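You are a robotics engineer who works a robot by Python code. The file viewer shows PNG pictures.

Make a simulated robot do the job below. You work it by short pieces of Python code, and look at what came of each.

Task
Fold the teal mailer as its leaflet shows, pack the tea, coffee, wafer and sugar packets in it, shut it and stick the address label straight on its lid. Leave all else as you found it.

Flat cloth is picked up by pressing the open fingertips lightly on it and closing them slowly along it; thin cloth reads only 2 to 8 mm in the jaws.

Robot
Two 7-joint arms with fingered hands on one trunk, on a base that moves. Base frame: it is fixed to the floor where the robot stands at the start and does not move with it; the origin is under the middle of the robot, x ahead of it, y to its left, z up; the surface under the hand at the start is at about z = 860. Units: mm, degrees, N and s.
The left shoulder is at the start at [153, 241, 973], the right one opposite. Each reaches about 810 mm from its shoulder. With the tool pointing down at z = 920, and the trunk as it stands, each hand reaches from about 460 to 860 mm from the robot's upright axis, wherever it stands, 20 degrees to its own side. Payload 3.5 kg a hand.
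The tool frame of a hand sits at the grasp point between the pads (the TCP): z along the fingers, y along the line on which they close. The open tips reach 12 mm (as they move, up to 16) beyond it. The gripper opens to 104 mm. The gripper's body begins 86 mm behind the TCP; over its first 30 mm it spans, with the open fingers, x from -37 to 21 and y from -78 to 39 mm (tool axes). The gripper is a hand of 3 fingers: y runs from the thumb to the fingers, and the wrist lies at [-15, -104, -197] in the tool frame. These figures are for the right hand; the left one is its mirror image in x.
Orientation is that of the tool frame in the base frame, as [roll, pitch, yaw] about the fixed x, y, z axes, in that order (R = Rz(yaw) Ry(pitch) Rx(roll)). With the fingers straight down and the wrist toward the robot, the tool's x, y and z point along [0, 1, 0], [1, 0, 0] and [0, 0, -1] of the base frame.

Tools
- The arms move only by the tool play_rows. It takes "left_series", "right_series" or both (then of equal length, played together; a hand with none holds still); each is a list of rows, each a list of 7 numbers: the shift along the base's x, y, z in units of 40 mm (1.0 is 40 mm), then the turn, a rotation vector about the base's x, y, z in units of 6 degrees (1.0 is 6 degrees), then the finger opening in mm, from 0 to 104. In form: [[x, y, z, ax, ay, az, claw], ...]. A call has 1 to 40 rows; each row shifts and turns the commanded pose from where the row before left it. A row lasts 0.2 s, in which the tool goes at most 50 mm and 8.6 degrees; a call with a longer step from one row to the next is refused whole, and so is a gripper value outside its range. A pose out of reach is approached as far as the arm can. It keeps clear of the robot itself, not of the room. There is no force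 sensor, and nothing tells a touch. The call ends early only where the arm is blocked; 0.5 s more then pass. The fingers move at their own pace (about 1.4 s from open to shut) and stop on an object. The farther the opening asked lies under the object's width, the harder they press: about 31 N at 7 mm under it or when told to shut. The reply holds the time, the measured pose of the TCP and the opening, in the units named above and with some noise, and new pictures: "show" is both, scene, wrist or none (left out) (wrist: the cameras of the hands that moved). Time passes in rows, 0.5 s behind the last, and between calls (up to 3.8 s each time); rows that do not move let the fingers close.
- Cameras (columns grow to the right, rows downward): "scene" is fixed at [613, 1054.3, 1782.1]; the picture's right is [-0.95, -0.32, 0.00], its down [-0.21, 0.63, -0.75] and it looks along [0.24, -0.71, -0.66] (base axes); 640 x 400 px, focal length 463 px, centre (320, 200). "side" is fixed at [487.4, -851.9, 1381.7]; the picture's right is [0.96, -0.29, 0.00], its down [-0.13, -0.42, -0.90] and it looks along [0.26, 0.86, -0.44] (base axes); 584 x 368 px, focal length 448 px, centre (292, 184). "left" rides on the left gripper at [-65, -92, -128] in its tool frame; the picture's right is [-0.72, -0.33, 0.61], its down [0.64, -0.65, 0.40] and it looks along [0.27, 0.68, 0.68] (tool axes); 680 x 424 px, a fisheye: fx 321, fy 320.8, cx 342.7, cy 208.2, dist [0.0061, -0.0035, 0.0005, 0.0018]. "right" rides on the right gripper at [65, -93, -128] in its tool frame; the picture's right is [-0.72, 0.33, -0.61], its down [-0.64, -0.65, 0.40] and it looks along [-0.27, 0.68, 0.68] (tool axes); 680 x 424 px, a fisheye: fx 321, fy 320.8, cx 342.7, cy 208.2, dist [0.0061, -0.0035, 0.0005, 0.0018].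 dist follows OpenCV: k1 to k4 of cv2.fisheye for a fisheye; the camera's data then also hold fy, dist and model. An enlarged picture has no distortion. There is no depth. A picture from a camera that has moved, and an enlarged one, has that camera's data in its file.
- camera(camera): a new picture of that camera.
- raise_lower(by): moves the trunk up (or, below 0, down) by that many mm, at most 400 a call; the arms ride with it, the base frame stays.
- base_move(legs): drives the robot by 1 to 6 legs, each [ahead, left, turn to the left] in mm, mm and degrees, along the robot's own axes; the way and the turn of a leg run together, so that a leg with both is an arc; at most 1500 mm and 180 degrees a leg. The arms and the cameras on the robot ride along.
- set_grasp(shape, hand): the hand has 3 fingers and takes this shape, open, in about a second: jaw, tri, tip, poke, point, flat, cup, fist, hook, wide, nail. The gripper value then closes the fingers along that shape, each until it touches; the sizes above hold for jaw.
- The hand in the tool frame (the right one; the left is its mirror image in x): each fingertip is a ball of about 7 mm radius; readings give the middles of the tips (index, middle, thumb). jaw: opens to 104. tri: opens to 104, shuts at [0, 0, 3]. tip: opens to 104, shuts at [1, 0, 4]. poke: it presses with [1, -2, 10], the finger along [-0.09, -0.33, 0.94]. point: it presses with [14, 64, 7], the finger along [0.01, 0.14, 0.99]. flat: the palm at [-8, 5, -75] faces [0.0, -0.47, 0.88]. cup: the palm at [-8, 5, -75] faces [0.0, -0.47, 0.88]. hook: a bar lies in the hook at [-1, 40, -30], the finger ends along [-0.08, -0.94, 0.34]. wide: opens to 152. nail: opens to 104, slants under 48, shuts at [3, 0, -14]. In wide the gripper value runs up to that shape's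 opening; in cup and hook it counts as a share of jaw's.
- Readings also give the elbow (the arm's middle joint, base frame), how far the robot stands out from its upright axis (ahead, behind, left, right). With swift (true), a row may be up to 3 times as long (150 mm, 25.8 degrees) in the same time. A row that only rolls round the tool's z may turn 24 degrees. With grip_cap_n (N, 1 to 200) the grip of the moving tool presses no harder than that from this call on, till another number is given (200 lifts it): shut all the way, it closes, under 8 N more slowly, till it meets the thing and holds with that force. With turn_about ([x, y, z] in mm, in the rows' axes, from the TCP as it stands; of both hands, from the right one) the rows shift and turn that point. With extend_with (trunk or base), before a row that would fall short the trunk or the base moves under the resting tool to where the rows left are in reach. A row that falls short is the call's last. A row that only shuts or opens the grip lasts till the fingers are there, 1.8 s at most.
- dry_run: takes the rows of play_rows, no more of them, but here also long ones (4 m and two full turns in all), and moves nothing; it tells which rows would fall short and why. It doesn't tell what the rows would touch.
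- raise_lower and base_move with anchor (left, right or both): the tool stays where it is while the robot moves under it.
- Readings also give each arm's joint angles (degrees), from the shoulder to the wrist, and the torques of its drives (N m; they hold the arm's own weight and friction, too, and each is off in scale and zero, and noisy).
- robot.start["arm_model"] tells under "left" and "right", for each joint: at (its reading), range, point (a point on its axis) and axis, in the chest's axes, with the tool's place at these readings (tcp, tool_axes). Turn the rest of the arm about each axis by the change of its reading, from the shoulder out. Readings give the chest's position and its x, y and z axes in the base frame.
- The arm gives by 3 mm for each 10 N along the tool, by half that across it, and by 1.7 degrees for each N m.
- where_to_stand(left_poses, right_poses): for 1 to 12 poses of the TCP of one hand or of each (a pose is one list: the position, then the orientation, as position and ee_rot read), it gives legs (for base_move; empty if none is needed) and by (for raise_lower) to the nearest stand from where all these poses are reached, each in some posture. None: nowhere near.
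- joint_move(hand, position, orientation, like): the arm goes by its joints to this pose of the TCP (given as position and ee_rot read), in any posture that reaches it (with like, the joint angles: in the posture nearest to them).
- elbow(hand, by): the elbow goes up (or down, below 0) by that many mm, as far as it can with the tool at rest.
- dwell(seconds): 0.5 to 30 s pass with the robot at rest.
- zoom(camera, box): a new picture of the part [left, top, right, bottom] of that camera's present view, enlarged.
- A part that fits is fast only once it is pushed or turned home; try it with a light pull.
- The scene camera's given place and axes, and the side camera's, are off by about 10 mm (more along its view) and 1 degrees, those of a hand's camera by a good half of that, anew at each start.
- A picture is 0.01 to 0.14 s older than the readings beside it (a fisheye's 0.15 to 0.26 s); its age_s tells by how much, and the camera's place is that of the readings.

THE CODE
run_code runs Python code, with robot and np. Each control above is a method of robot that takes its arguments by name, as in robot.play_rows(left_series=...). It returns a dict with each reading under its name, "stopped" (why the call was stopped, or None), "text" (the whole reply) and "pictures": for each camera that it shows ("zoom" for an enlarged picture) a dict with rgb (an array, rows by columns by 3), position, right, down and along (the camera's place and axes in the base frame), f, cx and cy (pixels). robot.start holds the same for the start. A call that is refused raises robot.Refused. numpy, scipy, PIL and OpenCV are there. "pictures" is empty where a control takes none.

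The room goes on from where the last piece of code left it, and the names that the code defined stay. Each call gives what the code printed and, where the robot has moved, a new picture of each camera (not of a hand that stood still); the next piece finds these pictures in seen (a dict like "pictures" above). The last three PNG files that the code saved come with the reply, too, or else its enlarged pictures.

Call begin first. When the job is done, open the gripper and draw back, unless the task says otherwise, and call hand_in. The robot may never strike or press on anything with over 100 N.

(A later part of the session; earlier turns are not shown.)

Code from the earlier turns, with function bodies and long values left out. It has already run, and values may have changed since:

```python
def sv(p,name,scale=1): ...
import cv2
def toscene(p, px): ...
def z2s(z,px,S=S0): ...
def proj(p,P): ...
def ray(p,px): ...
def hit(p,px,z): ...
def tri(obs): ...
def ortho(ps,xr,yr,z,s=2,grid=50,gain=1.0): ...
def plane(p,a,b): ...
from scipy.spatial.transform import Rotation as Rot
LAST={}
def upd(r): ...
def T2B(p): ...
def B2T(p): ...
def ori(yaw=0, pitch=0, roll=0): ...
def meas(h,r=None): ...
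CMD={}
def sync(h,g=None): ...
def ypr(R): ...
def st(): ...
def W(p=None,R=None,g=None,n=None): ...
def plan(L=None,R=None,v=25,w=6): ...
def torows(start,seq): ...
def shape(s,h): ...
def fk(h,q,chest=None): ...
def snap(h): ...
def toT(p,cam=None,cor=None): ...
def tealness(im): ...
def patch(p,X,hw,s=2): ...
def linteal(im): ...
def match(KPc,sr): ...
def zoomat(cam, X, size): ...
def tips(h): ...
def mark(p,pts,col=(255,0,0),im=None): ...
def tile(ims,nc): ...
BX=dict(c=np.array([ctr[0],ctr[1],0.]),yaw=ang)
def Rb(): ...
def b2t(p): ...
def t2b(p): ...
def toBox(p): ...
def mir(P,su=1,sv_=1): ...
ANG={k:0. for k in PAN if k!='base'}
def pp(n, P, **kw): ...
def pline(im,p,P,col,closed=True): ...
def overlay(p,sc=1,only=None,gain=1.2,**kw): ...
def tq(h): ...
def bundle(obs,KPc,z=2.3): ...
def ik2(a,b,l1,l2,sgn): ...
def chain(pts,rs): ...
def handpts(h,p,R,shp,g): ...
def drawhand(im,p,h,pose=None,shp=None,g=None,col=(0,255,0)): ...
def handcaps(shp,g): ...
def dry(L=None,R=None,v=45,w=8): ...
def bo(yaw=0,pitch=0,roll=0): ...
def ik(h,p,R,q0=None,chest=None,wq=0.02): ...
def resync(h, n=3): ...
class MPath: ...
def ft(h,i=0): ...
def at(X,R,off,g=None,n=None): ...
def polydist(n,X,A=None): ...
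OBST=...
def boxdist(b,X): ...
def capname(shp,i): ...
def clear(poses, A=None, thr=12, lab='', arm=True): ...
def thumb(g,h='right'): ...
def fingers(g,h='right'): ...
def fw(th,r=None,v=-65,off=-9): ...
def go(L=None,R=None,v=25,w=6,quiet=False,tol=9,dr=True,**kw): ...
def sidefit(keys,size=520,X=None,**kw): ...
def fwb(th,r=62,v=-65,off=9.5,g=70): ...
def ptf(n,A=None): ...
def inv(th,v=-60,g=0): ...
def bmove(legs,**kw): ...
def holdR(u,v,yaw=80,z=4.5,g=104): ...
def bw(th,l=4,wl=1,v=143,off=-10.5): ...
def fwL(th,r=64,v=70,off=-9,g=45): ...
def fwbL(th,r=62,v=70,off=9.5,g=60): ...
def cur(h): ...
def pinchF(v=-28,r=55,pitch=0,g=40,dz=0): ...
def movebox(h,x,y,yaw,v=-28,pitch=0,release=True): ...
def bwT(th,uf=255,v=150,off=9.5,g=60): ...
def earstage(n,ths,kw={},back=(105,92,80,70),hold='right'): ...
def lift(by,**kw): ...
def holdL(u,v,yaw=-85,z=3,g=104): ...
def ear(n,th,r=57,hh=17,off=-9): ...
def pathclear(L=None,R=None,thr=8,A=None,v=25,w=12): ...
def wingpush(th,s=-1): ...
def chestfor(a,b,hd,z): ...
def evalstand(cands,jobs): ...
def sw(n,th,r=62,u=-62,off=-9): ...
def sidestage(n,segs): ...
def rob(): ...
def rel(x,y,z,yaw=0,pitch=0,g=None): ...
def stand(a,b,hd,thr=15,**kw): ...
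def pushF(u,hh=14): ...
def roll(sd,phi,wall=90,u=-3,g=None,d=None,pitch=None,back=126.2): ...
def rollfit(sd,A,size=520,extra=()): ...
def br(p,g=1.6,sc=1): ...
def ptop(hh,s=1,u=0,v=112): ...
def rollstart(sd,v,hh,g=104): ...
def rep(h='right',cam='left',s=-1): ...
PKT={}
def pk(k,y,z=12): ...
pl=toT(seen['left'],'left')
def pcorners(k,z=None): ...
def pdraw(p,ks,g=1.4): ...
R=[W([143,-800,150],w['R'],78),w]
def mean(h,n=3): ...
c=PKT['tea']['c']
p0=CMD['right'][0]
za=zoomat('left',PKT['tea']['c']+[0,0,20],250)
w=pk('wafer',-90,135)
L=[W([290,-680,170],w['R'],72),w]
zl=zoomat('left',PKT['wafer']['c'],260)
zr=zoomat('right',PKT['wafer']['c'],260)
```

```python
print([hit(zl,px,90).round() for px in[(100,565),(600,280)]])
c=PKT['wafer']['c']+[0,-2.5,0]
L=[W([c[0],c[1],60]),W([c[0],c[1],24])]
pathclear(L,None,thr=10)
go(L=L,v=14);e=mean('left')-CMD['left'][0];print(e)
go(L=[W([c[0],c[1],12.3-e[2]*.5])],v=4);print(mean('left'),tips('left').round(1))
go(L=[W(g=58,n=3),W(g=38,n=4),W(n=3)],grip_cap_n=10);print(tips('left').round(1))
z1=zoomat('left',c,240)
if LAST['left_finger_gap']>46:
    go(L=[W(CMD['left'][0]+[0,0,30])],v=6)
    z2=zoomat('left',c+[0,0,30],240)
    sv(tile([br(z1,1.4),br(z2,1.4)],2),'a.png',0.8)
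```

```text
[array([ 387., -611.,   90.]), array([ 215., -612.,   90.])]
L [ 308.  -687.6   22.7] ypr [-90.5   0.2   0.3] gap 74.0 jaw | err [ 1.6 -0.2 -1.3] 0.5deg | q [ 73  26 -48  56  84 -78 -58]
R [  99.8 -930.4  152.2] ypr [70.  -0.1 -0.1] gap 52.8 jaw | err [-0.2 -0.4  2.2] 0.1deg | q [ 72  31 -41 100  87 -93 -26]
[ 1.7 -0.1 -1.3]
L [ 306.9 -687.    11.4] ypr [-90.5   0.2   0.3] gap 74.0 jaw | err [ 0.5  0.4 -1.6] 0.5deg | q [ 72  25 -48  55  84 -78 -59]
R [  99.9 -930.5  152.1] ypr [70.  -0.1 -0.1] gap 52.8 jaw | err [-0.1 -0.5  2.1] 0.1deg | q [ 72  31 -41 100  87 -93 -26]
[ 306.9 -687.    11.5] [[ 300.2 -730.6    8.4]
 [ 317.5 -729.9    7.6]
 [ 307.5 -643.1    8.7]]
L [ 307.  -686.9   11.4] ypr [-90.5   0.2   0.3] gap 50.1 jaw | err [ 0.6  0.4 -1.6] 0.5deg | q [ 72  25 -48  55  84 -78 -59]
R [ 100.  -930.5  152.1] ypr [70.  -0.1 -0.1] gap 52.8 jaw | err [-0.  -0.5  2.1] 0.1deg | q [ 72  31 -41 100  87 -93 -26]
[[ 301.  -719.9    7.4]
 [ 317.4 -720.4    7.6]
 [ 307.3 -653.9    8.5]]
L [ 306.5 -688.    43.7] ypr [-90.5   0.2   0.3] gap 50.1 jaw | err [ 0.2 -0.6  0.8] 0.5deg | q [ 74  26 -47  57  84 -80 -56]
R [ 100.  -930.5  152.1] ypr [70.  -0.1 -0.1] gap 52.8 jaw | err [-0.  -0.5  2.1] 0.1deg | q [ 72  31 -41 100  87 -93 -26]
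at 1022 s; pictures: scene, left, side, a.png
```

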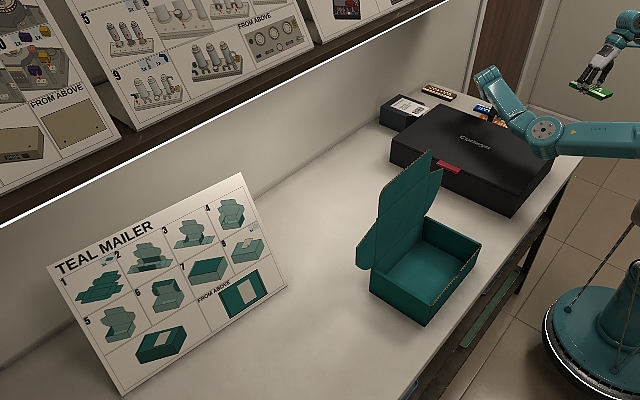

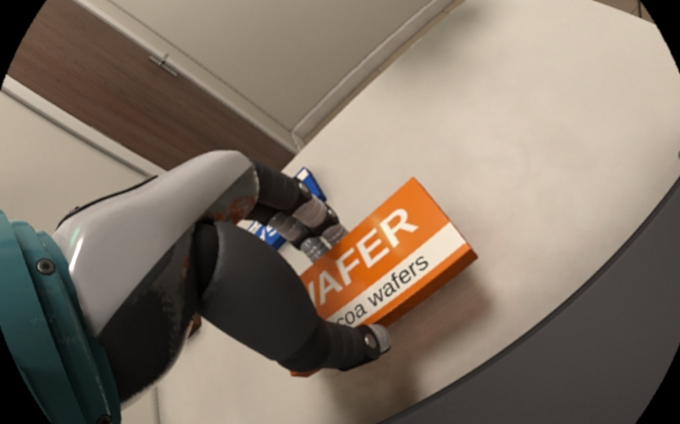

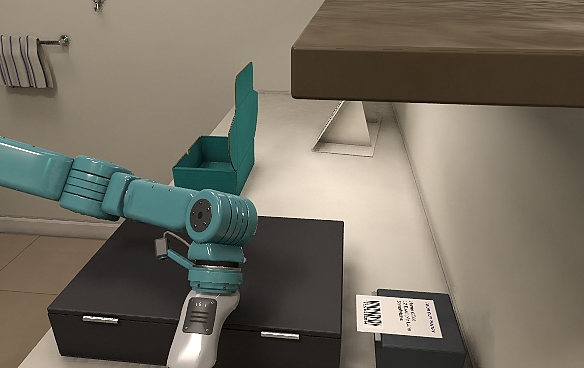

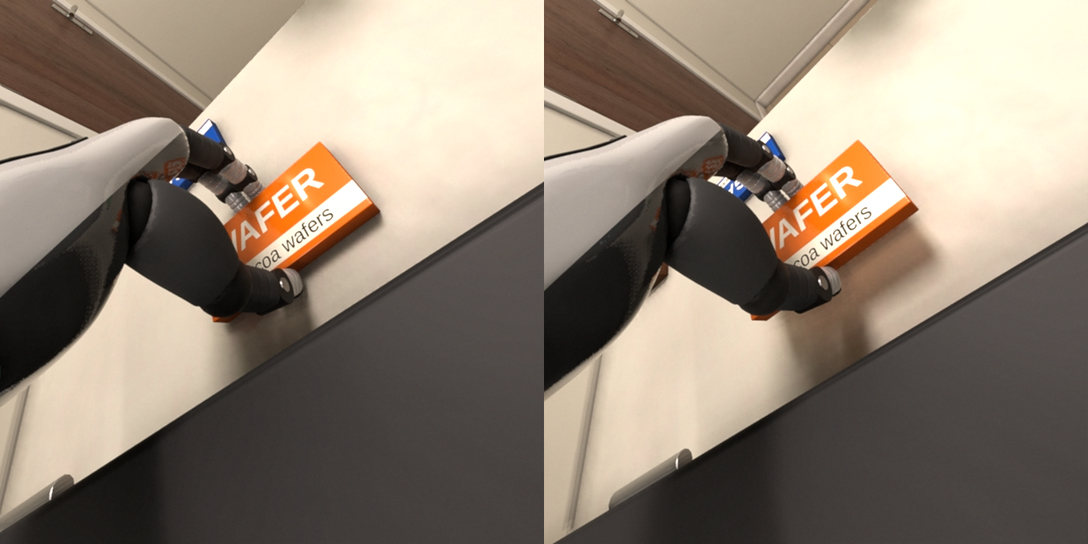

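```python
L=[W(CMD['left'][0]+[0,0,125]),rel(500,200,170,-15,0)];R=[None,rel(480,-220,170,15,0)]
pathclear(L,R,thr=20)
go(L=L,R=R,v=22,w=5)
lift(100)
stand(-420,-650,0)
stand(-420,20,0)
st()
```

```text
0 L-case:T2=20
L [ 191.6 -644.2  170.1] ypr [-29.8   0.3   0.4] gap 50.1 jaw | err [-0.6 -1.7  0.1] 0.5deg | q [ 75  48 -47 123  60 -94  44]
R [   62.5 -1042.5   169.9] ypr [ 0.1 -0.1  0.1] gap 52.8 jaw | err [-1.7  0.5 -0.1] 0.2deg | q [ 67  51 -36 127  62 -97  41]
trunk None [-312.3 -712.9  405. ]
base None [-422.1 -645. ] -0.3 chest [-388.9 -647.3  406.8]
base None [-417.7   17.8] -0.7 chest [-385.9   20.5  405.3]
L [ 84.9 211.8 269. ] ypr [-15.6   0.2   0.3] gap 49.8 jaw | err [0. 0. 0.] 0.0deg | q [ 66  42 -40 116  55 -97  37]
R [  59.2 -207.7  269.6] ypr [14.6 -0.1 -0.2] gap 52.8 jaw | err [0. 0. 0.] 0.0deg | q [ 62  46 -35 120  58 -98  36]
at 1035 s; pictures: scene, right, left, side
```

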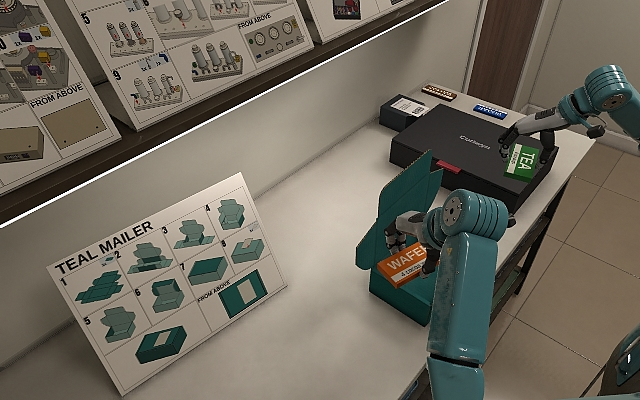

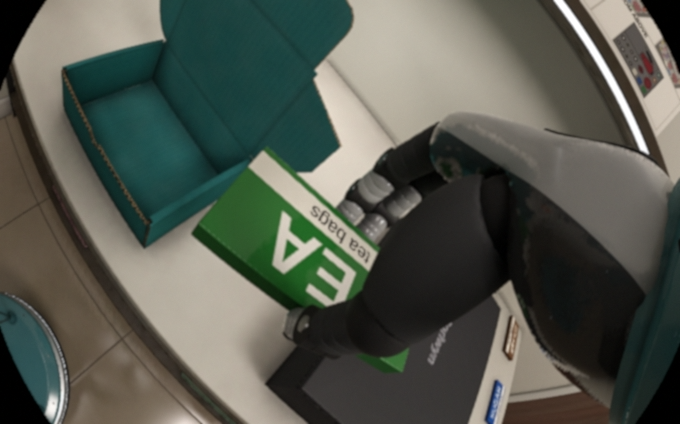

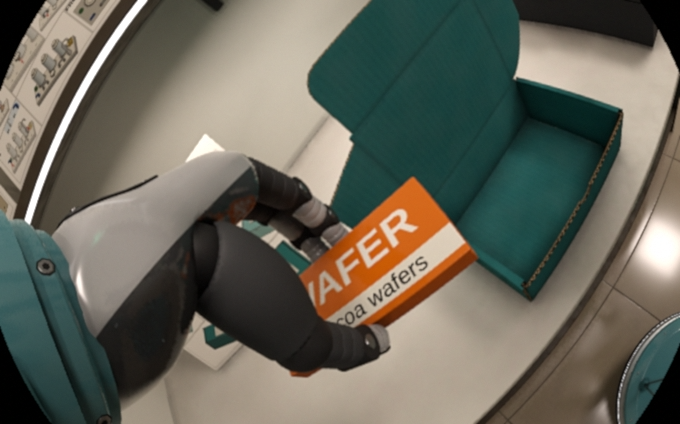

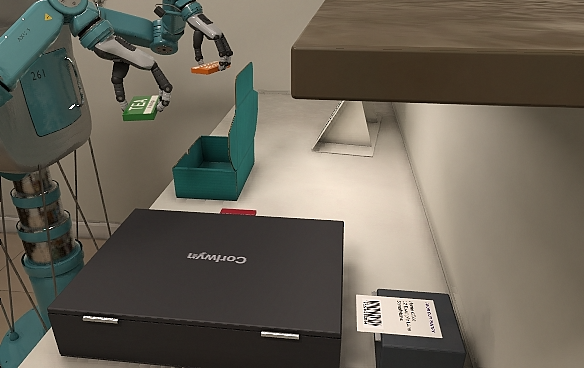

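```python
resync('left',2);resync('right',2)
print(BX,ANG)
P0=b2t([-5,0,0]);print(P0)
R=[W([P0[0]-10,P0[1],170],bo(0,0)),W([P0[0],P0[1],120]),W([P0[0],P0[1],40])]
L=[W([80,260,230],ori(-25,0))]
pathclear(L,R,thr=12)
go(L=L,R=R,v=20,w=5)
z=[zoomat(c,[P0[0],P0[1],30],330) for c in('scene','right')]
sv(tile([br(z[0],1.8),br(z[1],1.8)],2),'a.png')
```

```text
{'c': array([136.3,  22.8,   0. ]), 'yaw': np.float64(0.165715371392242)} {'f': np.float64(89.70807299867691), 'b': np.float64(87.30982960478327), 'l': np.float64(0.1787627411548623), 'k': np.float64(0.17272694729090626), 'efl': 90, 'ebl': 90, 'sl': np.float64(86.34367762389573), 'tl': 90, 'il': np.float64(88.28685257022035), 'wl': 0, 'efr': 90, 'ebr': 90, 'sr': np.float64(88.29008767329337), 'tr': 90, 'ir': 90, 'wr': 0, 'tilt': np.float64(-0.2627229489908969)}
[131.3  22.8   0. ]
L [ 80.4 262.1 231.4] ypr [-25.1   0.1   0. ] gap 49.7 jaw | err [0.4 2.1 1.4] 0.1deg | q [ 56  52 -35 115  63 -85  21]
R [133.8  22.7  38.9] ypr [ 0.5 -0.   0. ] gap 52.4 jaw | err [ 2.5 -0.1 -1.1] 0.3deg | q [ 58   6 -69  78  18 -78  64]
at 1041 s; pictures: scene, right, left, side, a.png
```

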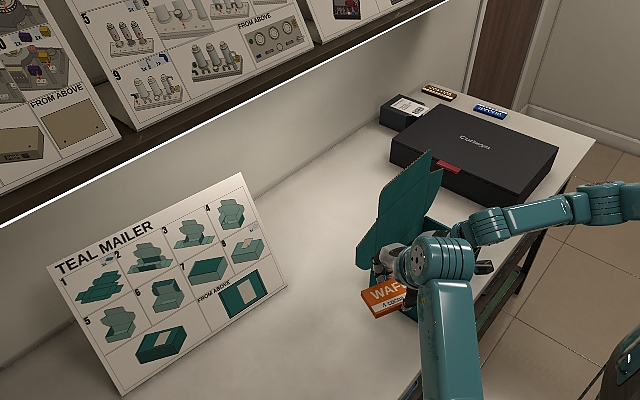

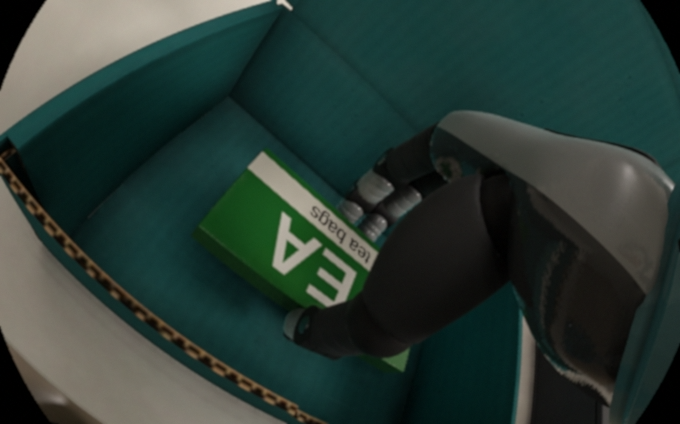

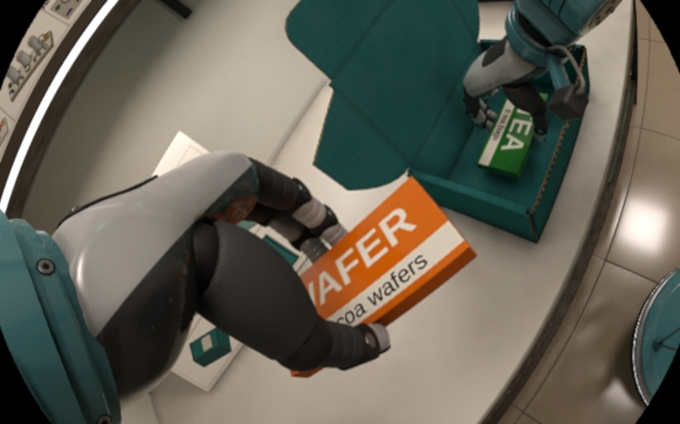

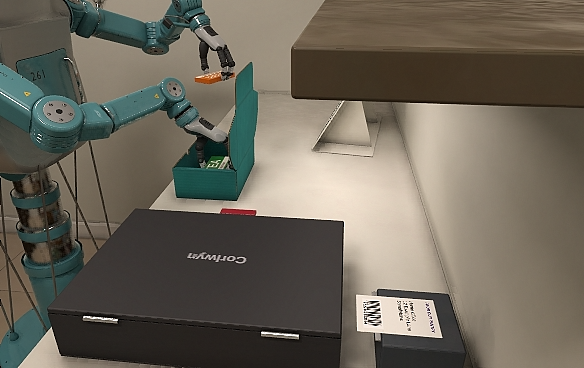

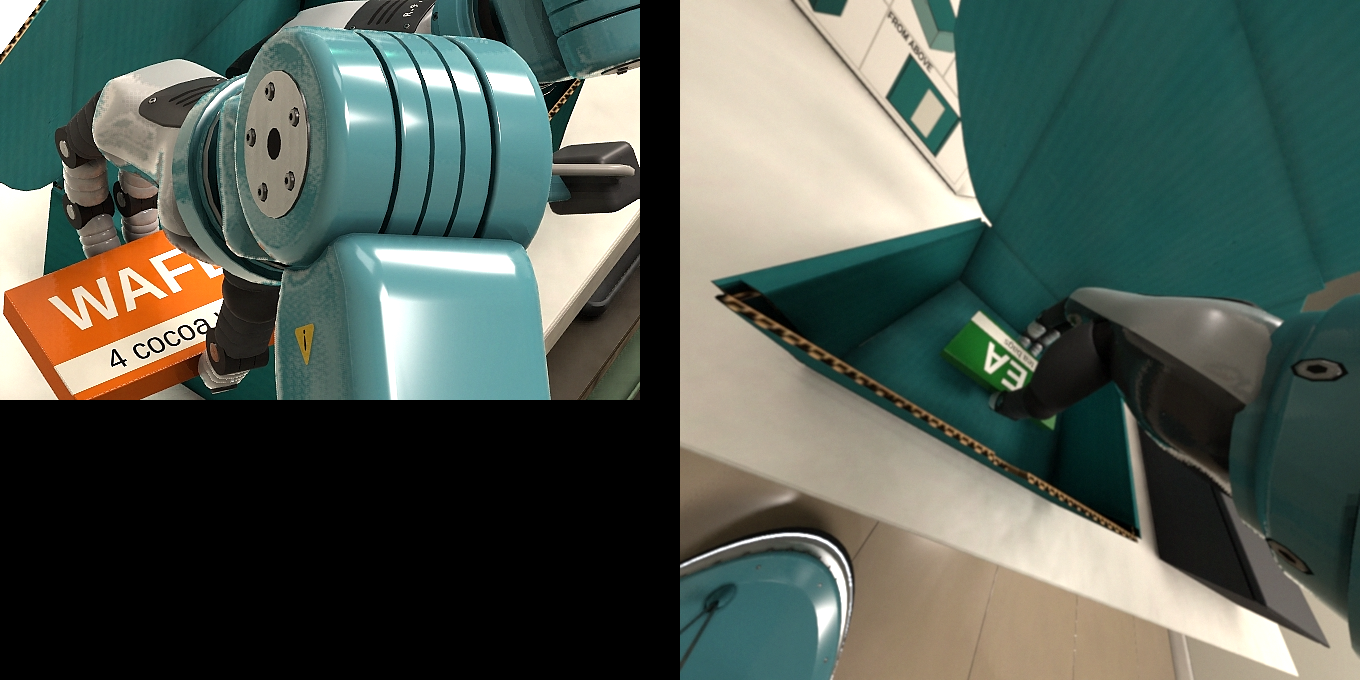

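```python
go(R=[W([P0[0],P0[1],22])],v=8,quiet=True)
go(R=[W([P0[0],P0[1],15.2])],v=3);print(mean('right',2))
go(R=[W(g=56,n=2),W(g=67,n=3),W(n=2)])
go(R=[W([P0[0],P0[1],45])],v=8,quiet=True)
R=[W([P0[0]-5,P0[1],135]),W([100,-170,190],ori(15,0),80)]
pathclear(None,R,thr=10)
go(R=R,v=22,w=5)
zr=zoomat('right',[P0[0],P0[1],15],260);zl=zoomat('left',[P0[0],P0[1],15],260)
sv(tile([br(zl,1.8),br(zr,1.8)],2),'a.png')
```

```text
L [ 80.9 262.4 231.9] ypr [-25.1   0.1   0. ] gap 50.2 jaw | err [0.9 2.4 1.9] 0.1deg | q [ 56  52 -35 115  63 -84  20]
R [131.8  25.   17.7] ypr [0.1 0.1 0. ] gap 52.4 jaw | err [0.5 2.2 2.5] 0.1deg | q [ 57   6 -72  75  17 -75  66]
[131.7  25.2  17.7]
L [ 80.8 262.3 231.9] ypr [-25.1   0.1   0. ] gap 50.2 jaw | err [0.8 2.3 1.9] 0.1deg | q [ 56  52 -35 115  63 -84  20]
R [131.8  25.1  17.8] ypr [0.1 0.1 0. ] gap 66.7 jaw | err [0.5 2.3 2.6] 0.1deg | q [ 57   6 -72  75  17 -75  66]
L [ 80.8 262.7 231.7] ypr [-25.1   0.1   0. ] gap 50.0 jaw | err [0.8 2.7 1.7] 0.1deg | q [ 56  52 -35 115  63 -84  20]
R [ 100.2 -169.8  192.3] ypr [14.9 -0.  -0.2] gap 81.7 jaw | err [0.2 0.2 2.3] 0.2deg | q [ 62  43 -50 112  49 -84  38]
at 1052 s; pictures: scene, right, side, a.png
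```

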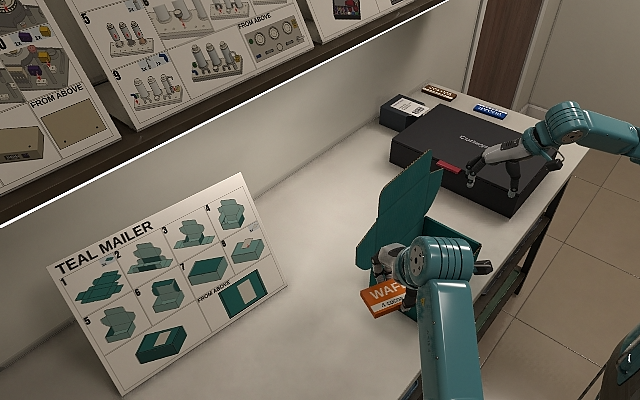

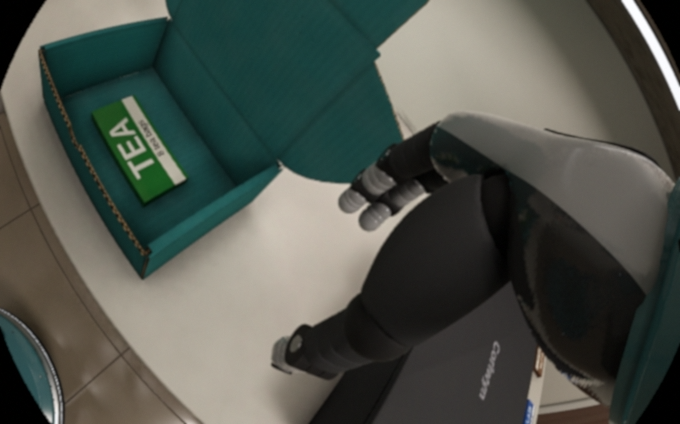

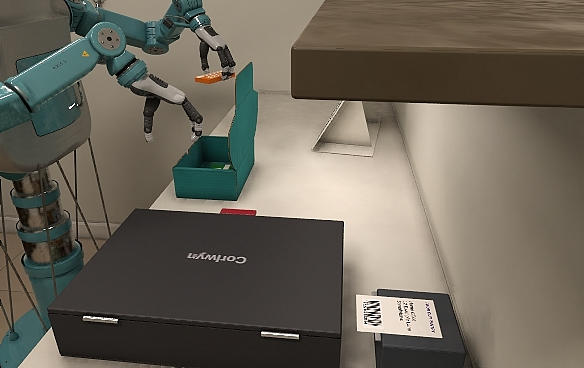

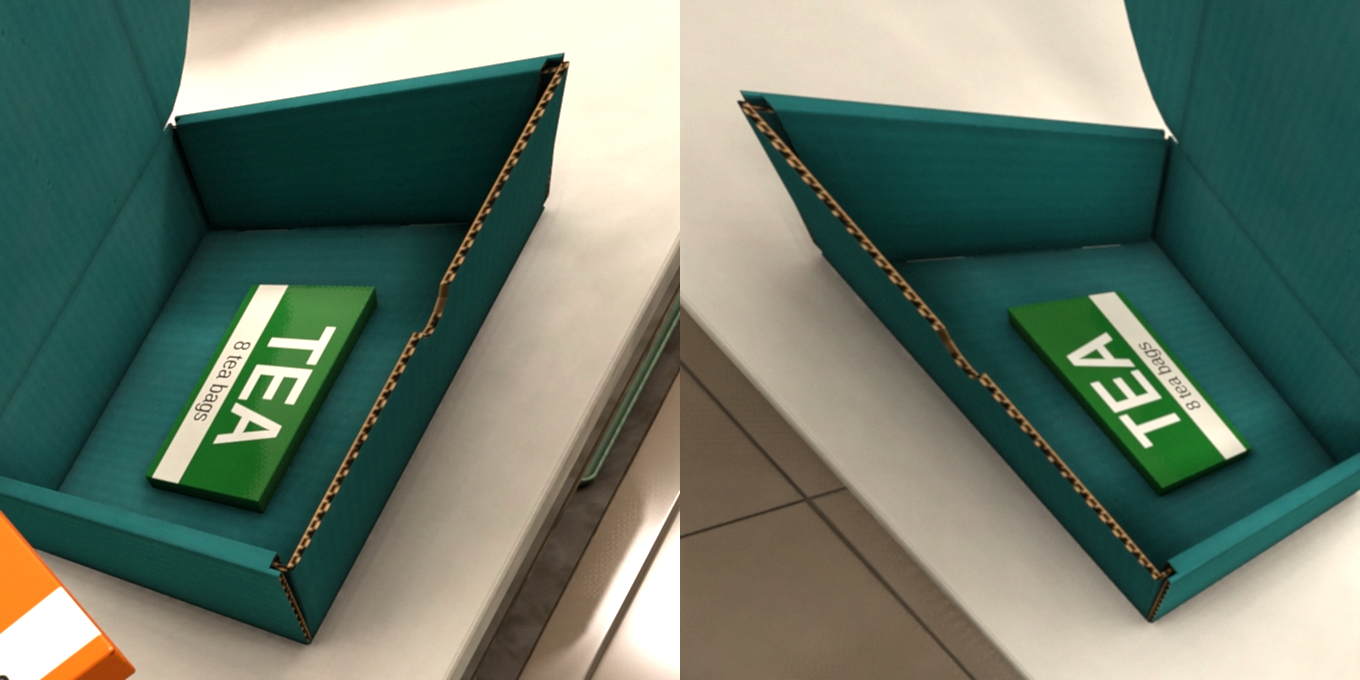

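```python
o=[tri([(zl,a),(zr,b)]) for a,b in zip([(251,285),(376,286),(262,502),(147,477)],[(569,448),(484,487),(329,309),(441,291)])]
C=np.array([x[0] for x in o]);print(C.round(1),C.mean(0),[round(x[1][0],1) for x in o])
P1=C.mean(0)
L=[W([110,150,190],ori(-10,0)),W([P0[0]-10,P0[1],160],bo(0,0)),W([P0[0],P0[1],120]),W([P0[0],P0[1],48])]
pathclear(L,None,thr=12)
go(L=L,v=20,w=5);print(mean('left',2))
zr=zoomat('right',[P0[0],P0[1],25],220)
sv(br(zr,1.8),'a.png')
```

```text
[[163.4 -33.2  16.1]
 [107.2 -34.4  16.5]
 [105.1  88.6  16.3]
 [162.1  89.8  16.3]] [134.4  27.7  16.3] [0.4, 1.0, 1.3, 1.0]
L [133.   23.8  49.8] ypr [ 0.2 -0.1  0. ] gap 50.0 jaw | err [1.7 1.  1.8] 0.1deg | q [ 55   8 -65  82  16 -81  62]
R [ 100.2 -169.8  192.4] ypr [14.8 -0.  -0.2] gap 81.7 jaw | err [0.2 0.2 2.4] 0.3deg | q [ 62  43 -50 112  49 -84  38]
[132.9  23.9  49.9]
at 1057 s; pictures: scene, left, side, a.png
```

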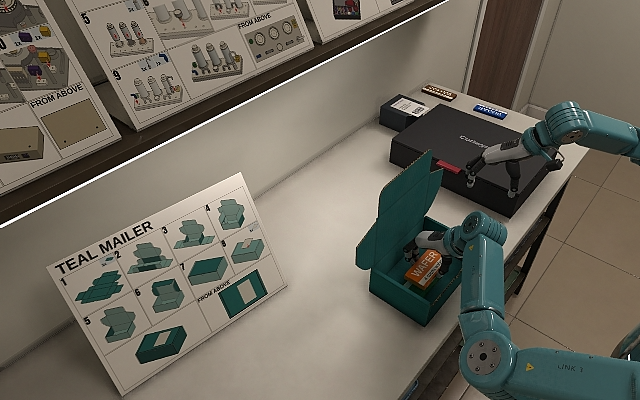

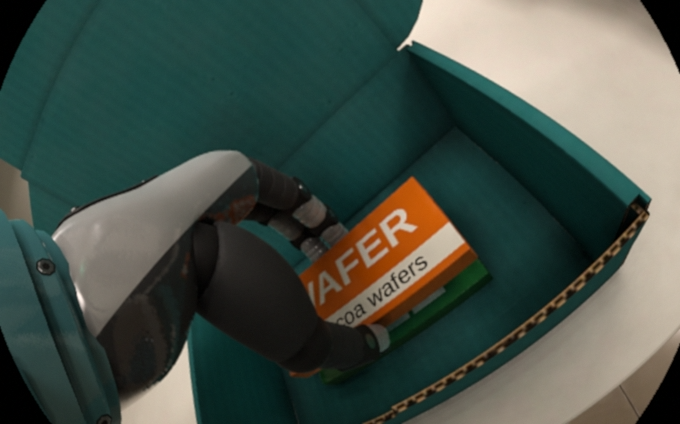

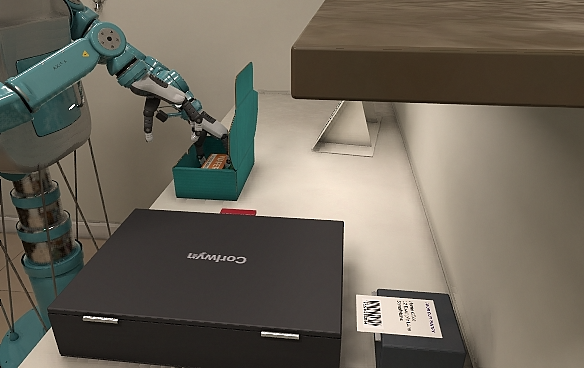

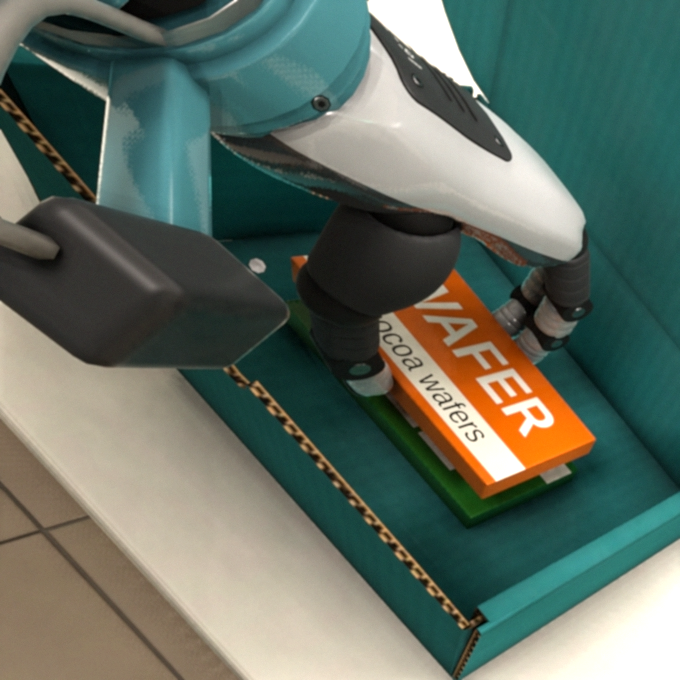

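```python
go(L=[W([132,25.5,34])],v=6)
e=mean('left',2)-CMD['left'][0];print(e)
go(L=[W([132,25.5,27.8-e[2]])],v=3);print(mean('left',2))
go(L=[W(g=54,n=2),W(g=65,n=3),W(n=2)])
go(L=[W([131,25.5,60])],v=8,quiet=True)
L=[W([126,25,135]),W([90,215,190],ori(-15,0),80)]
pathclear(L,None,thr=10)
go(L=L,v=22,w=5)
zr=zoomat('right',[P0[0],P0[1],25],240);zl=zoomat('left',[P0[0],P0[1],25],240)
sv(tile([br(zl,1.8),br(zr,1.8)],2),'a.png')
```

```text
L [133.3  28.8  36.8] ypr [ 0.2 -0.   0. ] gap 50.0 jaw | err [1.3 3.3 2.8] 0.0deg | q [ 54   8 -65  81  15 -79  62]
R [ 100.2 -169.8  192.3] ypr [14.8 -0.  -0.2] gap 81.7 jaw | err [0.2 0.2 2.3] 0.3deg | q [ 62  43 -50 112  49 -84  38]
[1.9 2.7 2.5]
L [133.7  27.5  29. ] ypr [ 0.2  0.1 -0.1] gap 50.0 jaw | err [1.7 2.  3.7] 0.1deg | q [ 54   8 -65  80  14 -78  62]
R [  99.8 -169.9  192.6] ypr [14.8 -0.  -0.2] gap 81.7 jaw | err [-0.2  0.1  2.6] 0.3deg | q [ 62  43 -50 112  49 -84  38]
[133.9  27.4  29.1]
L [133.6  28.1  27.6] ypr [ 0.2 -0.   0. ] gap 64.3 jaw | err [1.6 2.6 2.3] 0.0deg | q [ 54   8 -65  80  14 -78  62]
R [ 100.2 -169.8  192.4] ypr [14.8 -0.  -0.2] gap 81.7 jaw | err [0.2 0.2 2.4] 0.3deg | q [ 62  43 -50 112  49 -84  38]
L [ 90.2 216.8 190.3] ypr [-15.1  -0.   -0.3] gap 80.3 jaw | err [0.2 1.8 0.3] 0.3deg | q [ 55  45 -43 116  48 -86  36]
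R [ 100.2 -170.2  192.2] ypr [14.8 -0.  -0.2] gap 81.7 jaw | err [ 0.2 -0.2  2.2] 0.3deg | q [ 62  43 -50 112  49 -84  38]
at 1068 s; pictures: scene, left, side, a.png
```

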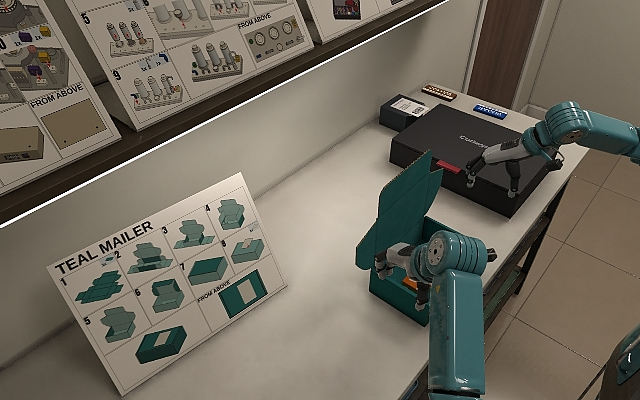

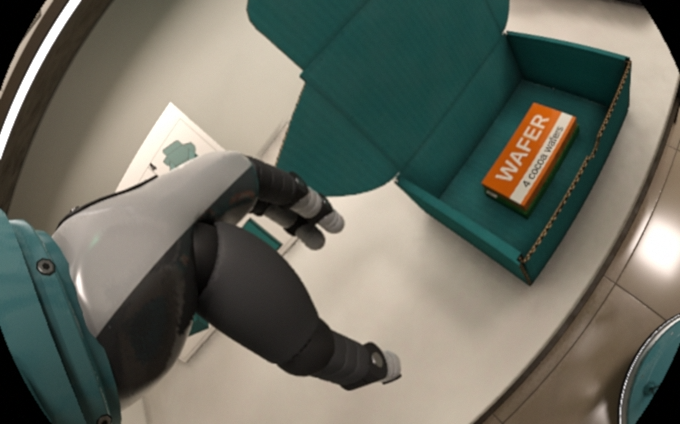

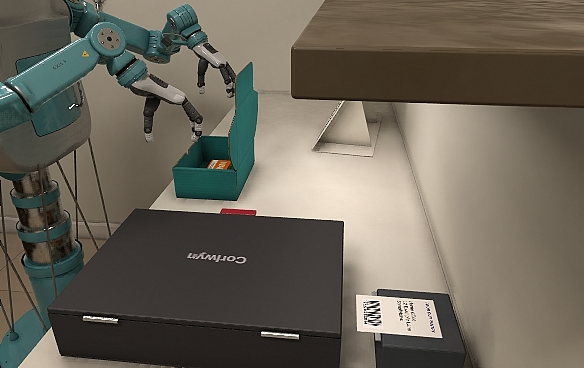

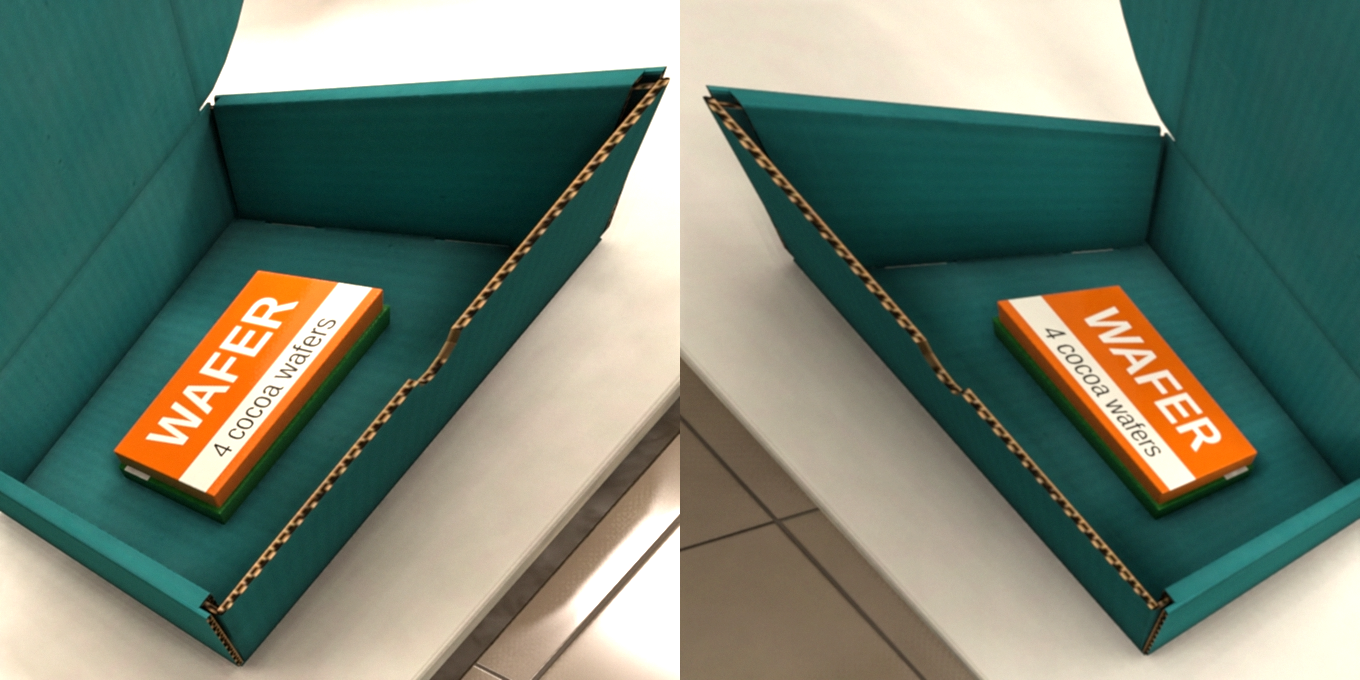

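```python
o=[tri([(zl,a),(zr,b)]) for a,b in zip([(258,271),(382,290),(214,496),(115,451)],[(575,456),(483,497),(318,302),(439,287)])]
C=np.array([x[0] for x in o]);print(C.round(1),C.mean(0),[round(x[1][0],1) for x in o])
evalstand([(-335,b,hd,z) for b in(-750,-850) for hd in(-25,-35) for z in(414,300)],{'left':[pk('sugar',-90,150),pk('sugar',-90)]})
cands=[(a,b,hd,z) for a,b,hd in[(0,-1250,60),(50,-1260,65),(100,-1270,70),(150,-1290,75),(100,-1270,60)] for z in(414,300)]
evalstand(cands,{'right':[pk('coffee',90,120),pk('coffee',90)],'left':[pk('sugar',90,120),pk('sugar',90)]})
for c in cands:
    ch=chestfor(*c);w=pk('coffee',90);q,e=ik('right',w['p'],w['R'],np.array([60,30,-45,80,50,-80,20.]),ch,wq=.05);J=fk('right',q,ch)[2];print(c,q.round(),J[[1,3,5]].round().tolist())
sv(np.zeros((8,8,3),np.uint8),'a.png')
```

```text
[[163.7 -33.4  28.1]
 [109.  -34.3  28.2]
 [107.7  85.7  30.1]
 [163.   85.9  29.2]] [135.9  26.   28.9] [0.3, 0.2, 0.7, 0.8]
(-335, -750, -25, 414) l:X11,X31
(-335, -750, -25, 300) l:25j4,20j4
(-335, -750, -35, 414) l:27j4,X7
(-335, -750, -35, 300) l:22j6,36j6
(-335, -850, -25, 414) l:9j4,X19
(-335, -850, -25, 300) l:19j6,32j6
(-335, -850, -35, 414) l:30j6,9j4
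(-335, -850, -35, 300) l:18j6,32j6
(0, -1250, 60, 414) r:26j4,X6 l:X11,X25
(0, -1250, 60, 300) r:38j6,45j4 l:0j2,0j2
(50, -1260, 65, 414) r:50j4,35j4 l:0j2,X11
(50, -1260, 65, 300) r:38j6,51j6 l:0j6,3j2
(100, -1270, 70, 414) r:54j6,54j4 l:4j2,1j2
(100, -1270, 70, 300) r:37j6,51j6 l:0j6,8j2
(150, -1290, 75, 414) r:53j6,64j4 l:8j2,6j2
(150, -1290, 75, 300) r:36j6,44j4 l:0j6,11j6
(100, -1270, 60, 414) r:51j4,36j4 l:7j6,16j2
(100, -1270, 60, 300) r:37j6,50j6 l:0j6,9j6
(0, -1250, 60, 414) [ 68.  15. -32.  13.  66. -47. -54.] [[232.0, -1329.0, 412.0], [426.0, -1123.0, 304.0], [603.0, -927.0, 209.0]]
(0, -1250, 60, 300) [ 67.  33. -37.  60.  63. -67. -22.] [[249.0, -1300.0, 297.0], [495.0, -1174.0, 173.0], [610.0, -922.0, 209.0]]
(50, -1260, 65, 414) [ 53.  30. -40.  50.  62. -51. -25.] [[288.0, -1318.0, 412.0], [501.0, -1177.0, 251.0], [610.0, -922.0, 209.0]]
(50, -1260, 65, 300) [ 59.  42. -37.  78.  60. -67.  -8.] [[302.0, -1288.0, 297.0], [554.0, -1191.0, 159.0], [610.0, -922.0, 209.0]]
(100, -1270, 70, 414) [ 46.  38. -42.  69.  56. -50.  -6.] [[342.0, -1307.0, 412.0], [565.0, -1196.0, 240.0], [610.0, -922.0, 209.0]]
(100, -1270, 70, 300) [ 53.  48. -36.  92.  57. -67.   5.] [[354.0, -1276.0, 297.0], [610.0, -1196.0, 155.0], [610.0, -922.0, 209.0]]
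(150, -1290, 75, 414) [ 42.  42. -43.  79.  49. -51.   8.] [[395.0, -1306.0, 412.0], [618.0, -1200.0, 237.0], [610.0, -922.0, 209.0]]
(150, -1290, 75, 300) [ 49.  51. -35. 100.  53. -68.  16.] [[403.0, -1274.0, 297.0], [658.0, -1192.0, 155.0], [610.0, -922.0, 209.0]]
(100, -1270, 60, 414) [ 56.  21. -46.  51.  56. -50. -17.] [[332.0, -1349.0, 412.0], [528.0, -1187.0, 248.0], [610.0, -922.0, 209.0]]
(100, -1270, 60, 300) [ 63.  31. -43.  79.  54. -68.  -1.] [[349.0, -1320.0, 297.0], [584.0, -1195.0, 152.0], [610.0, -922.0, 209.0]]
at 1068 s; pictures: a.png
```

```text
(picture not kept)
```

```python
OBST['wall']=(np.array([665.,-2500,-860]),np.array([900.,1500,1500]))
OBST['disp']=(np.array([500.,-615,0]),np.array([660.,-495,85]))
L=[rel(450,230,260,-10,0,80)];R=[rel(450,-230,260,10,0,80)]
pathclear(L,R,thr=20);go(L=L,R=R,v=30,w=7)
stand(-430,-1280,0)
stand(-430,-1280,60)
```

```text
L [ 36.8 249.9 262.3] ypr [-10.7   0.3  -0.1] gap 80.1 jaw | err [2.3 4.9 2.3] 0.3deg | q [ 60  53 -36 128  59 -97  45]
R [  27.8 -213.8  263.5] ypr [ 9.3 -0.  -0.1] gap 81.8 jaw | err [-0.3  1.1  3.5] 0.1deg | q [ 65  55 -42 129  60 -95  48]
base None [ -447.7 -1289.4] -1.8 chest [ -417.1 -1291.6   407.2]
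base None [ -430.4 -1281.3] 60.2 chest [ -415.  -1256.4   406.2]
at 1080 s; pictures: scene, right, left, side
```

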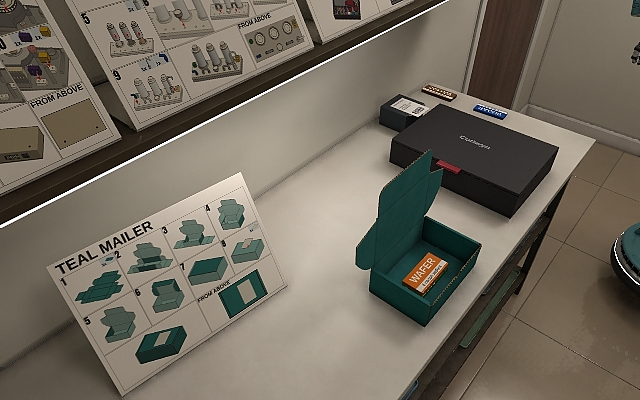

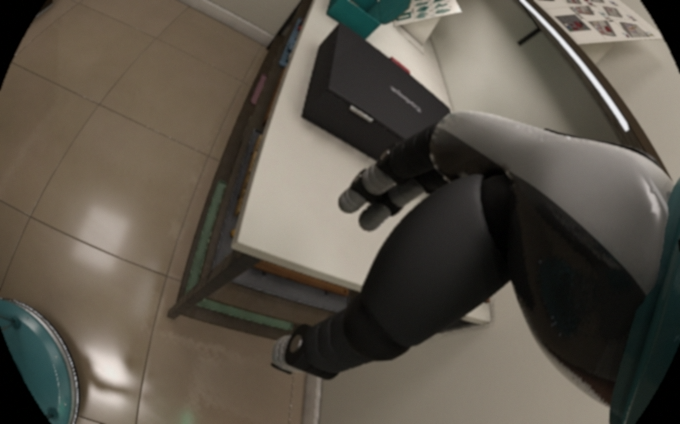

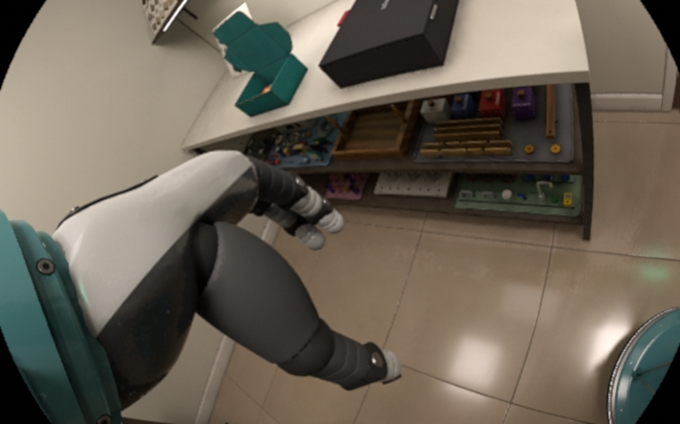

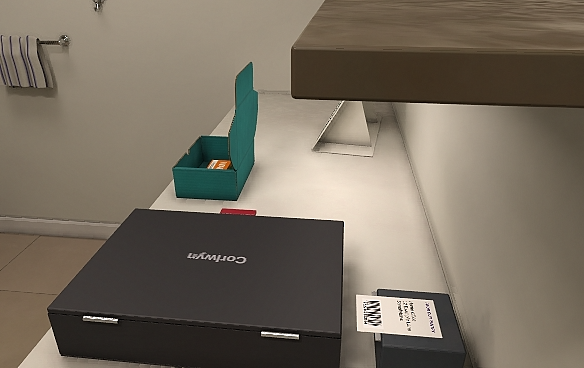

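```python
p=toT(seen['side'],'side')
for px in[(293,98),(584,107),(400,101)]: print(hit(p,px,455).round(),hit(p,px,445).round())
L=[rel(450,200,180,10,0,72)];R=[rel(450,-200,180,20,0,72)]
go(L=L,R=R,v=30,w=7)
print(LAST['stands out'])
stand(-150,-1285,60)
stand(90,-1275,60)
st();print(B2T(LAST['right_elbow']))
```

```text
[ 431. -792.  455.] [ 427. -756.  445.]
[ 590. -791.  455.] [ 609. -755.  445.]
[ 492. -791.  455.] [ 497. -755.  445.]
L [-376.3 -792.2  182. ] ypr [70.1  0.1  0.1] gap 72.4 jaw | err [ 4.  -0.8  2. ] 0.2deg | q [  54   42  -49  129   34 -106   68]
R [ -31.4 -989.4  183.5] ypr [79.9  0.1  0.1] gap 72.6 jaw | err [1.9 0.8 3.5] 0.3deg | q [ 54  54 -48 127  52 -81  40]
[526.0, 240.0, 501.0, 546.0]
base None [ -153.3 -1286.5] 60.6 chest [ -138.  -1259.    406.8]
base None [   88. -1272.] 60.6 chest [  105.8 -1246.2   406.3]
L [ 139.9 -783.5  180.3] ypr [70.6 -0.   0.3] gap 72.4 jaw | err [0. 0. 0.] 0.0deg | q [  54   42  -49  129   34 -106   68]
R [ 489.  -977.8  181.3] ypr [80.3 -0.   0.4] gap 72.6 jaw | err [0. 0. 0.] 0.0deg | q [ 54  54 -48 127  52 -81  40]
[  604.8 -1323.1   294.1]
at 1086 s; pictures: scene, right, left, side
```

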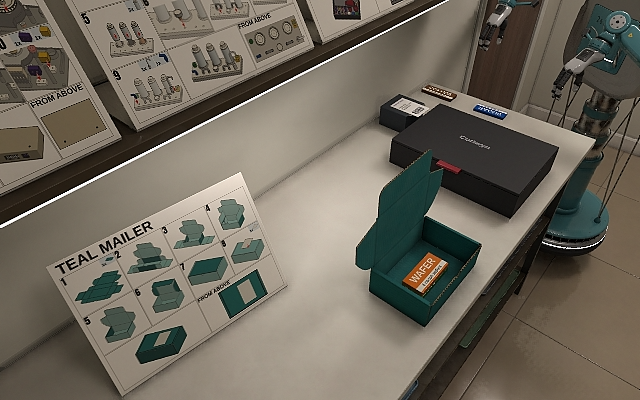

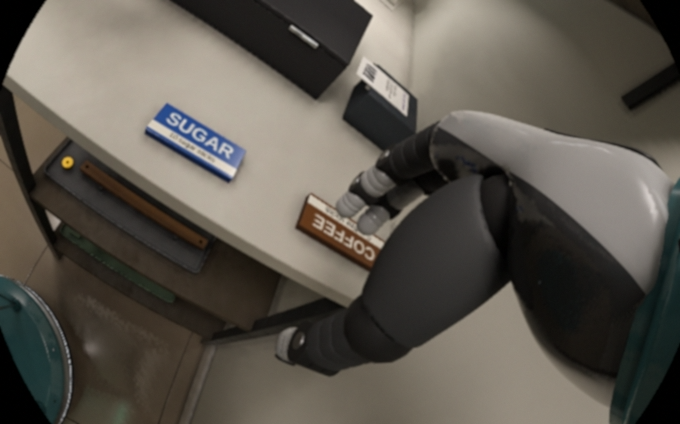

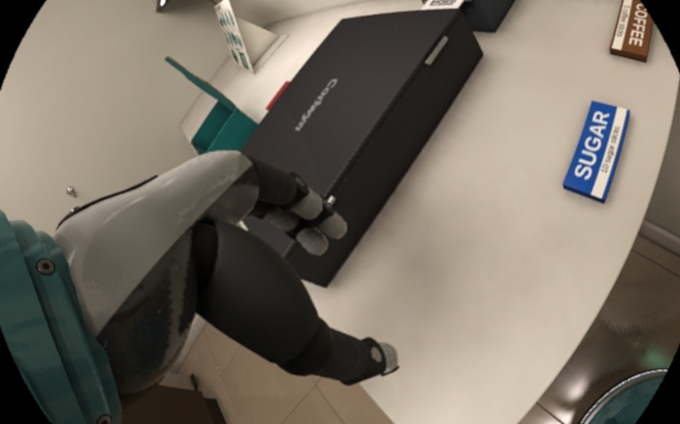

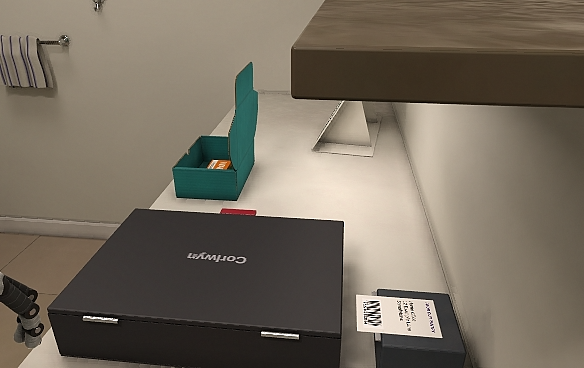

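```python
r=upd(robot.elbow(hand='right',by=-70));print(r['stopped'],B2T(LAST['right_elbow']));st()
Z2={}
for k in('sugar','coffee'): Z2[k]=[zoomat(c,PKT[k]['c'],200) for c in('left','right')]
Z2['label']=[zoomat(c,[560,-555,70],220) for c in('left','right','side','scene')]
sv(tile([pdraw(z,[k]) for k in('sugar','coffee') for z in Z2[k]],2),'a.png')
sv(tile([br(z,1.3) for z in Z2['label']],2),'b.png')
```

```text
None [  564.6 -1303.3   224. ]
L [ 139.6 -783.3  180.7] ypr [70.6  0.1  0.2] gap 72.4 jaw | err [-0.3  0.2  0.4] 0.1deg | q [  54   42  -49  129   34 -106   68]
R [ 488.6 -977.7  181.6] ypr [80.4  0.1  0.4] gap 72.6 jaw | err [-0.4  0.1  0.3] 0.1deg | q [ 39  41 -26 127  45 -94  28]
at 1087 s; pictures: scene, side, a.png, b.png
```

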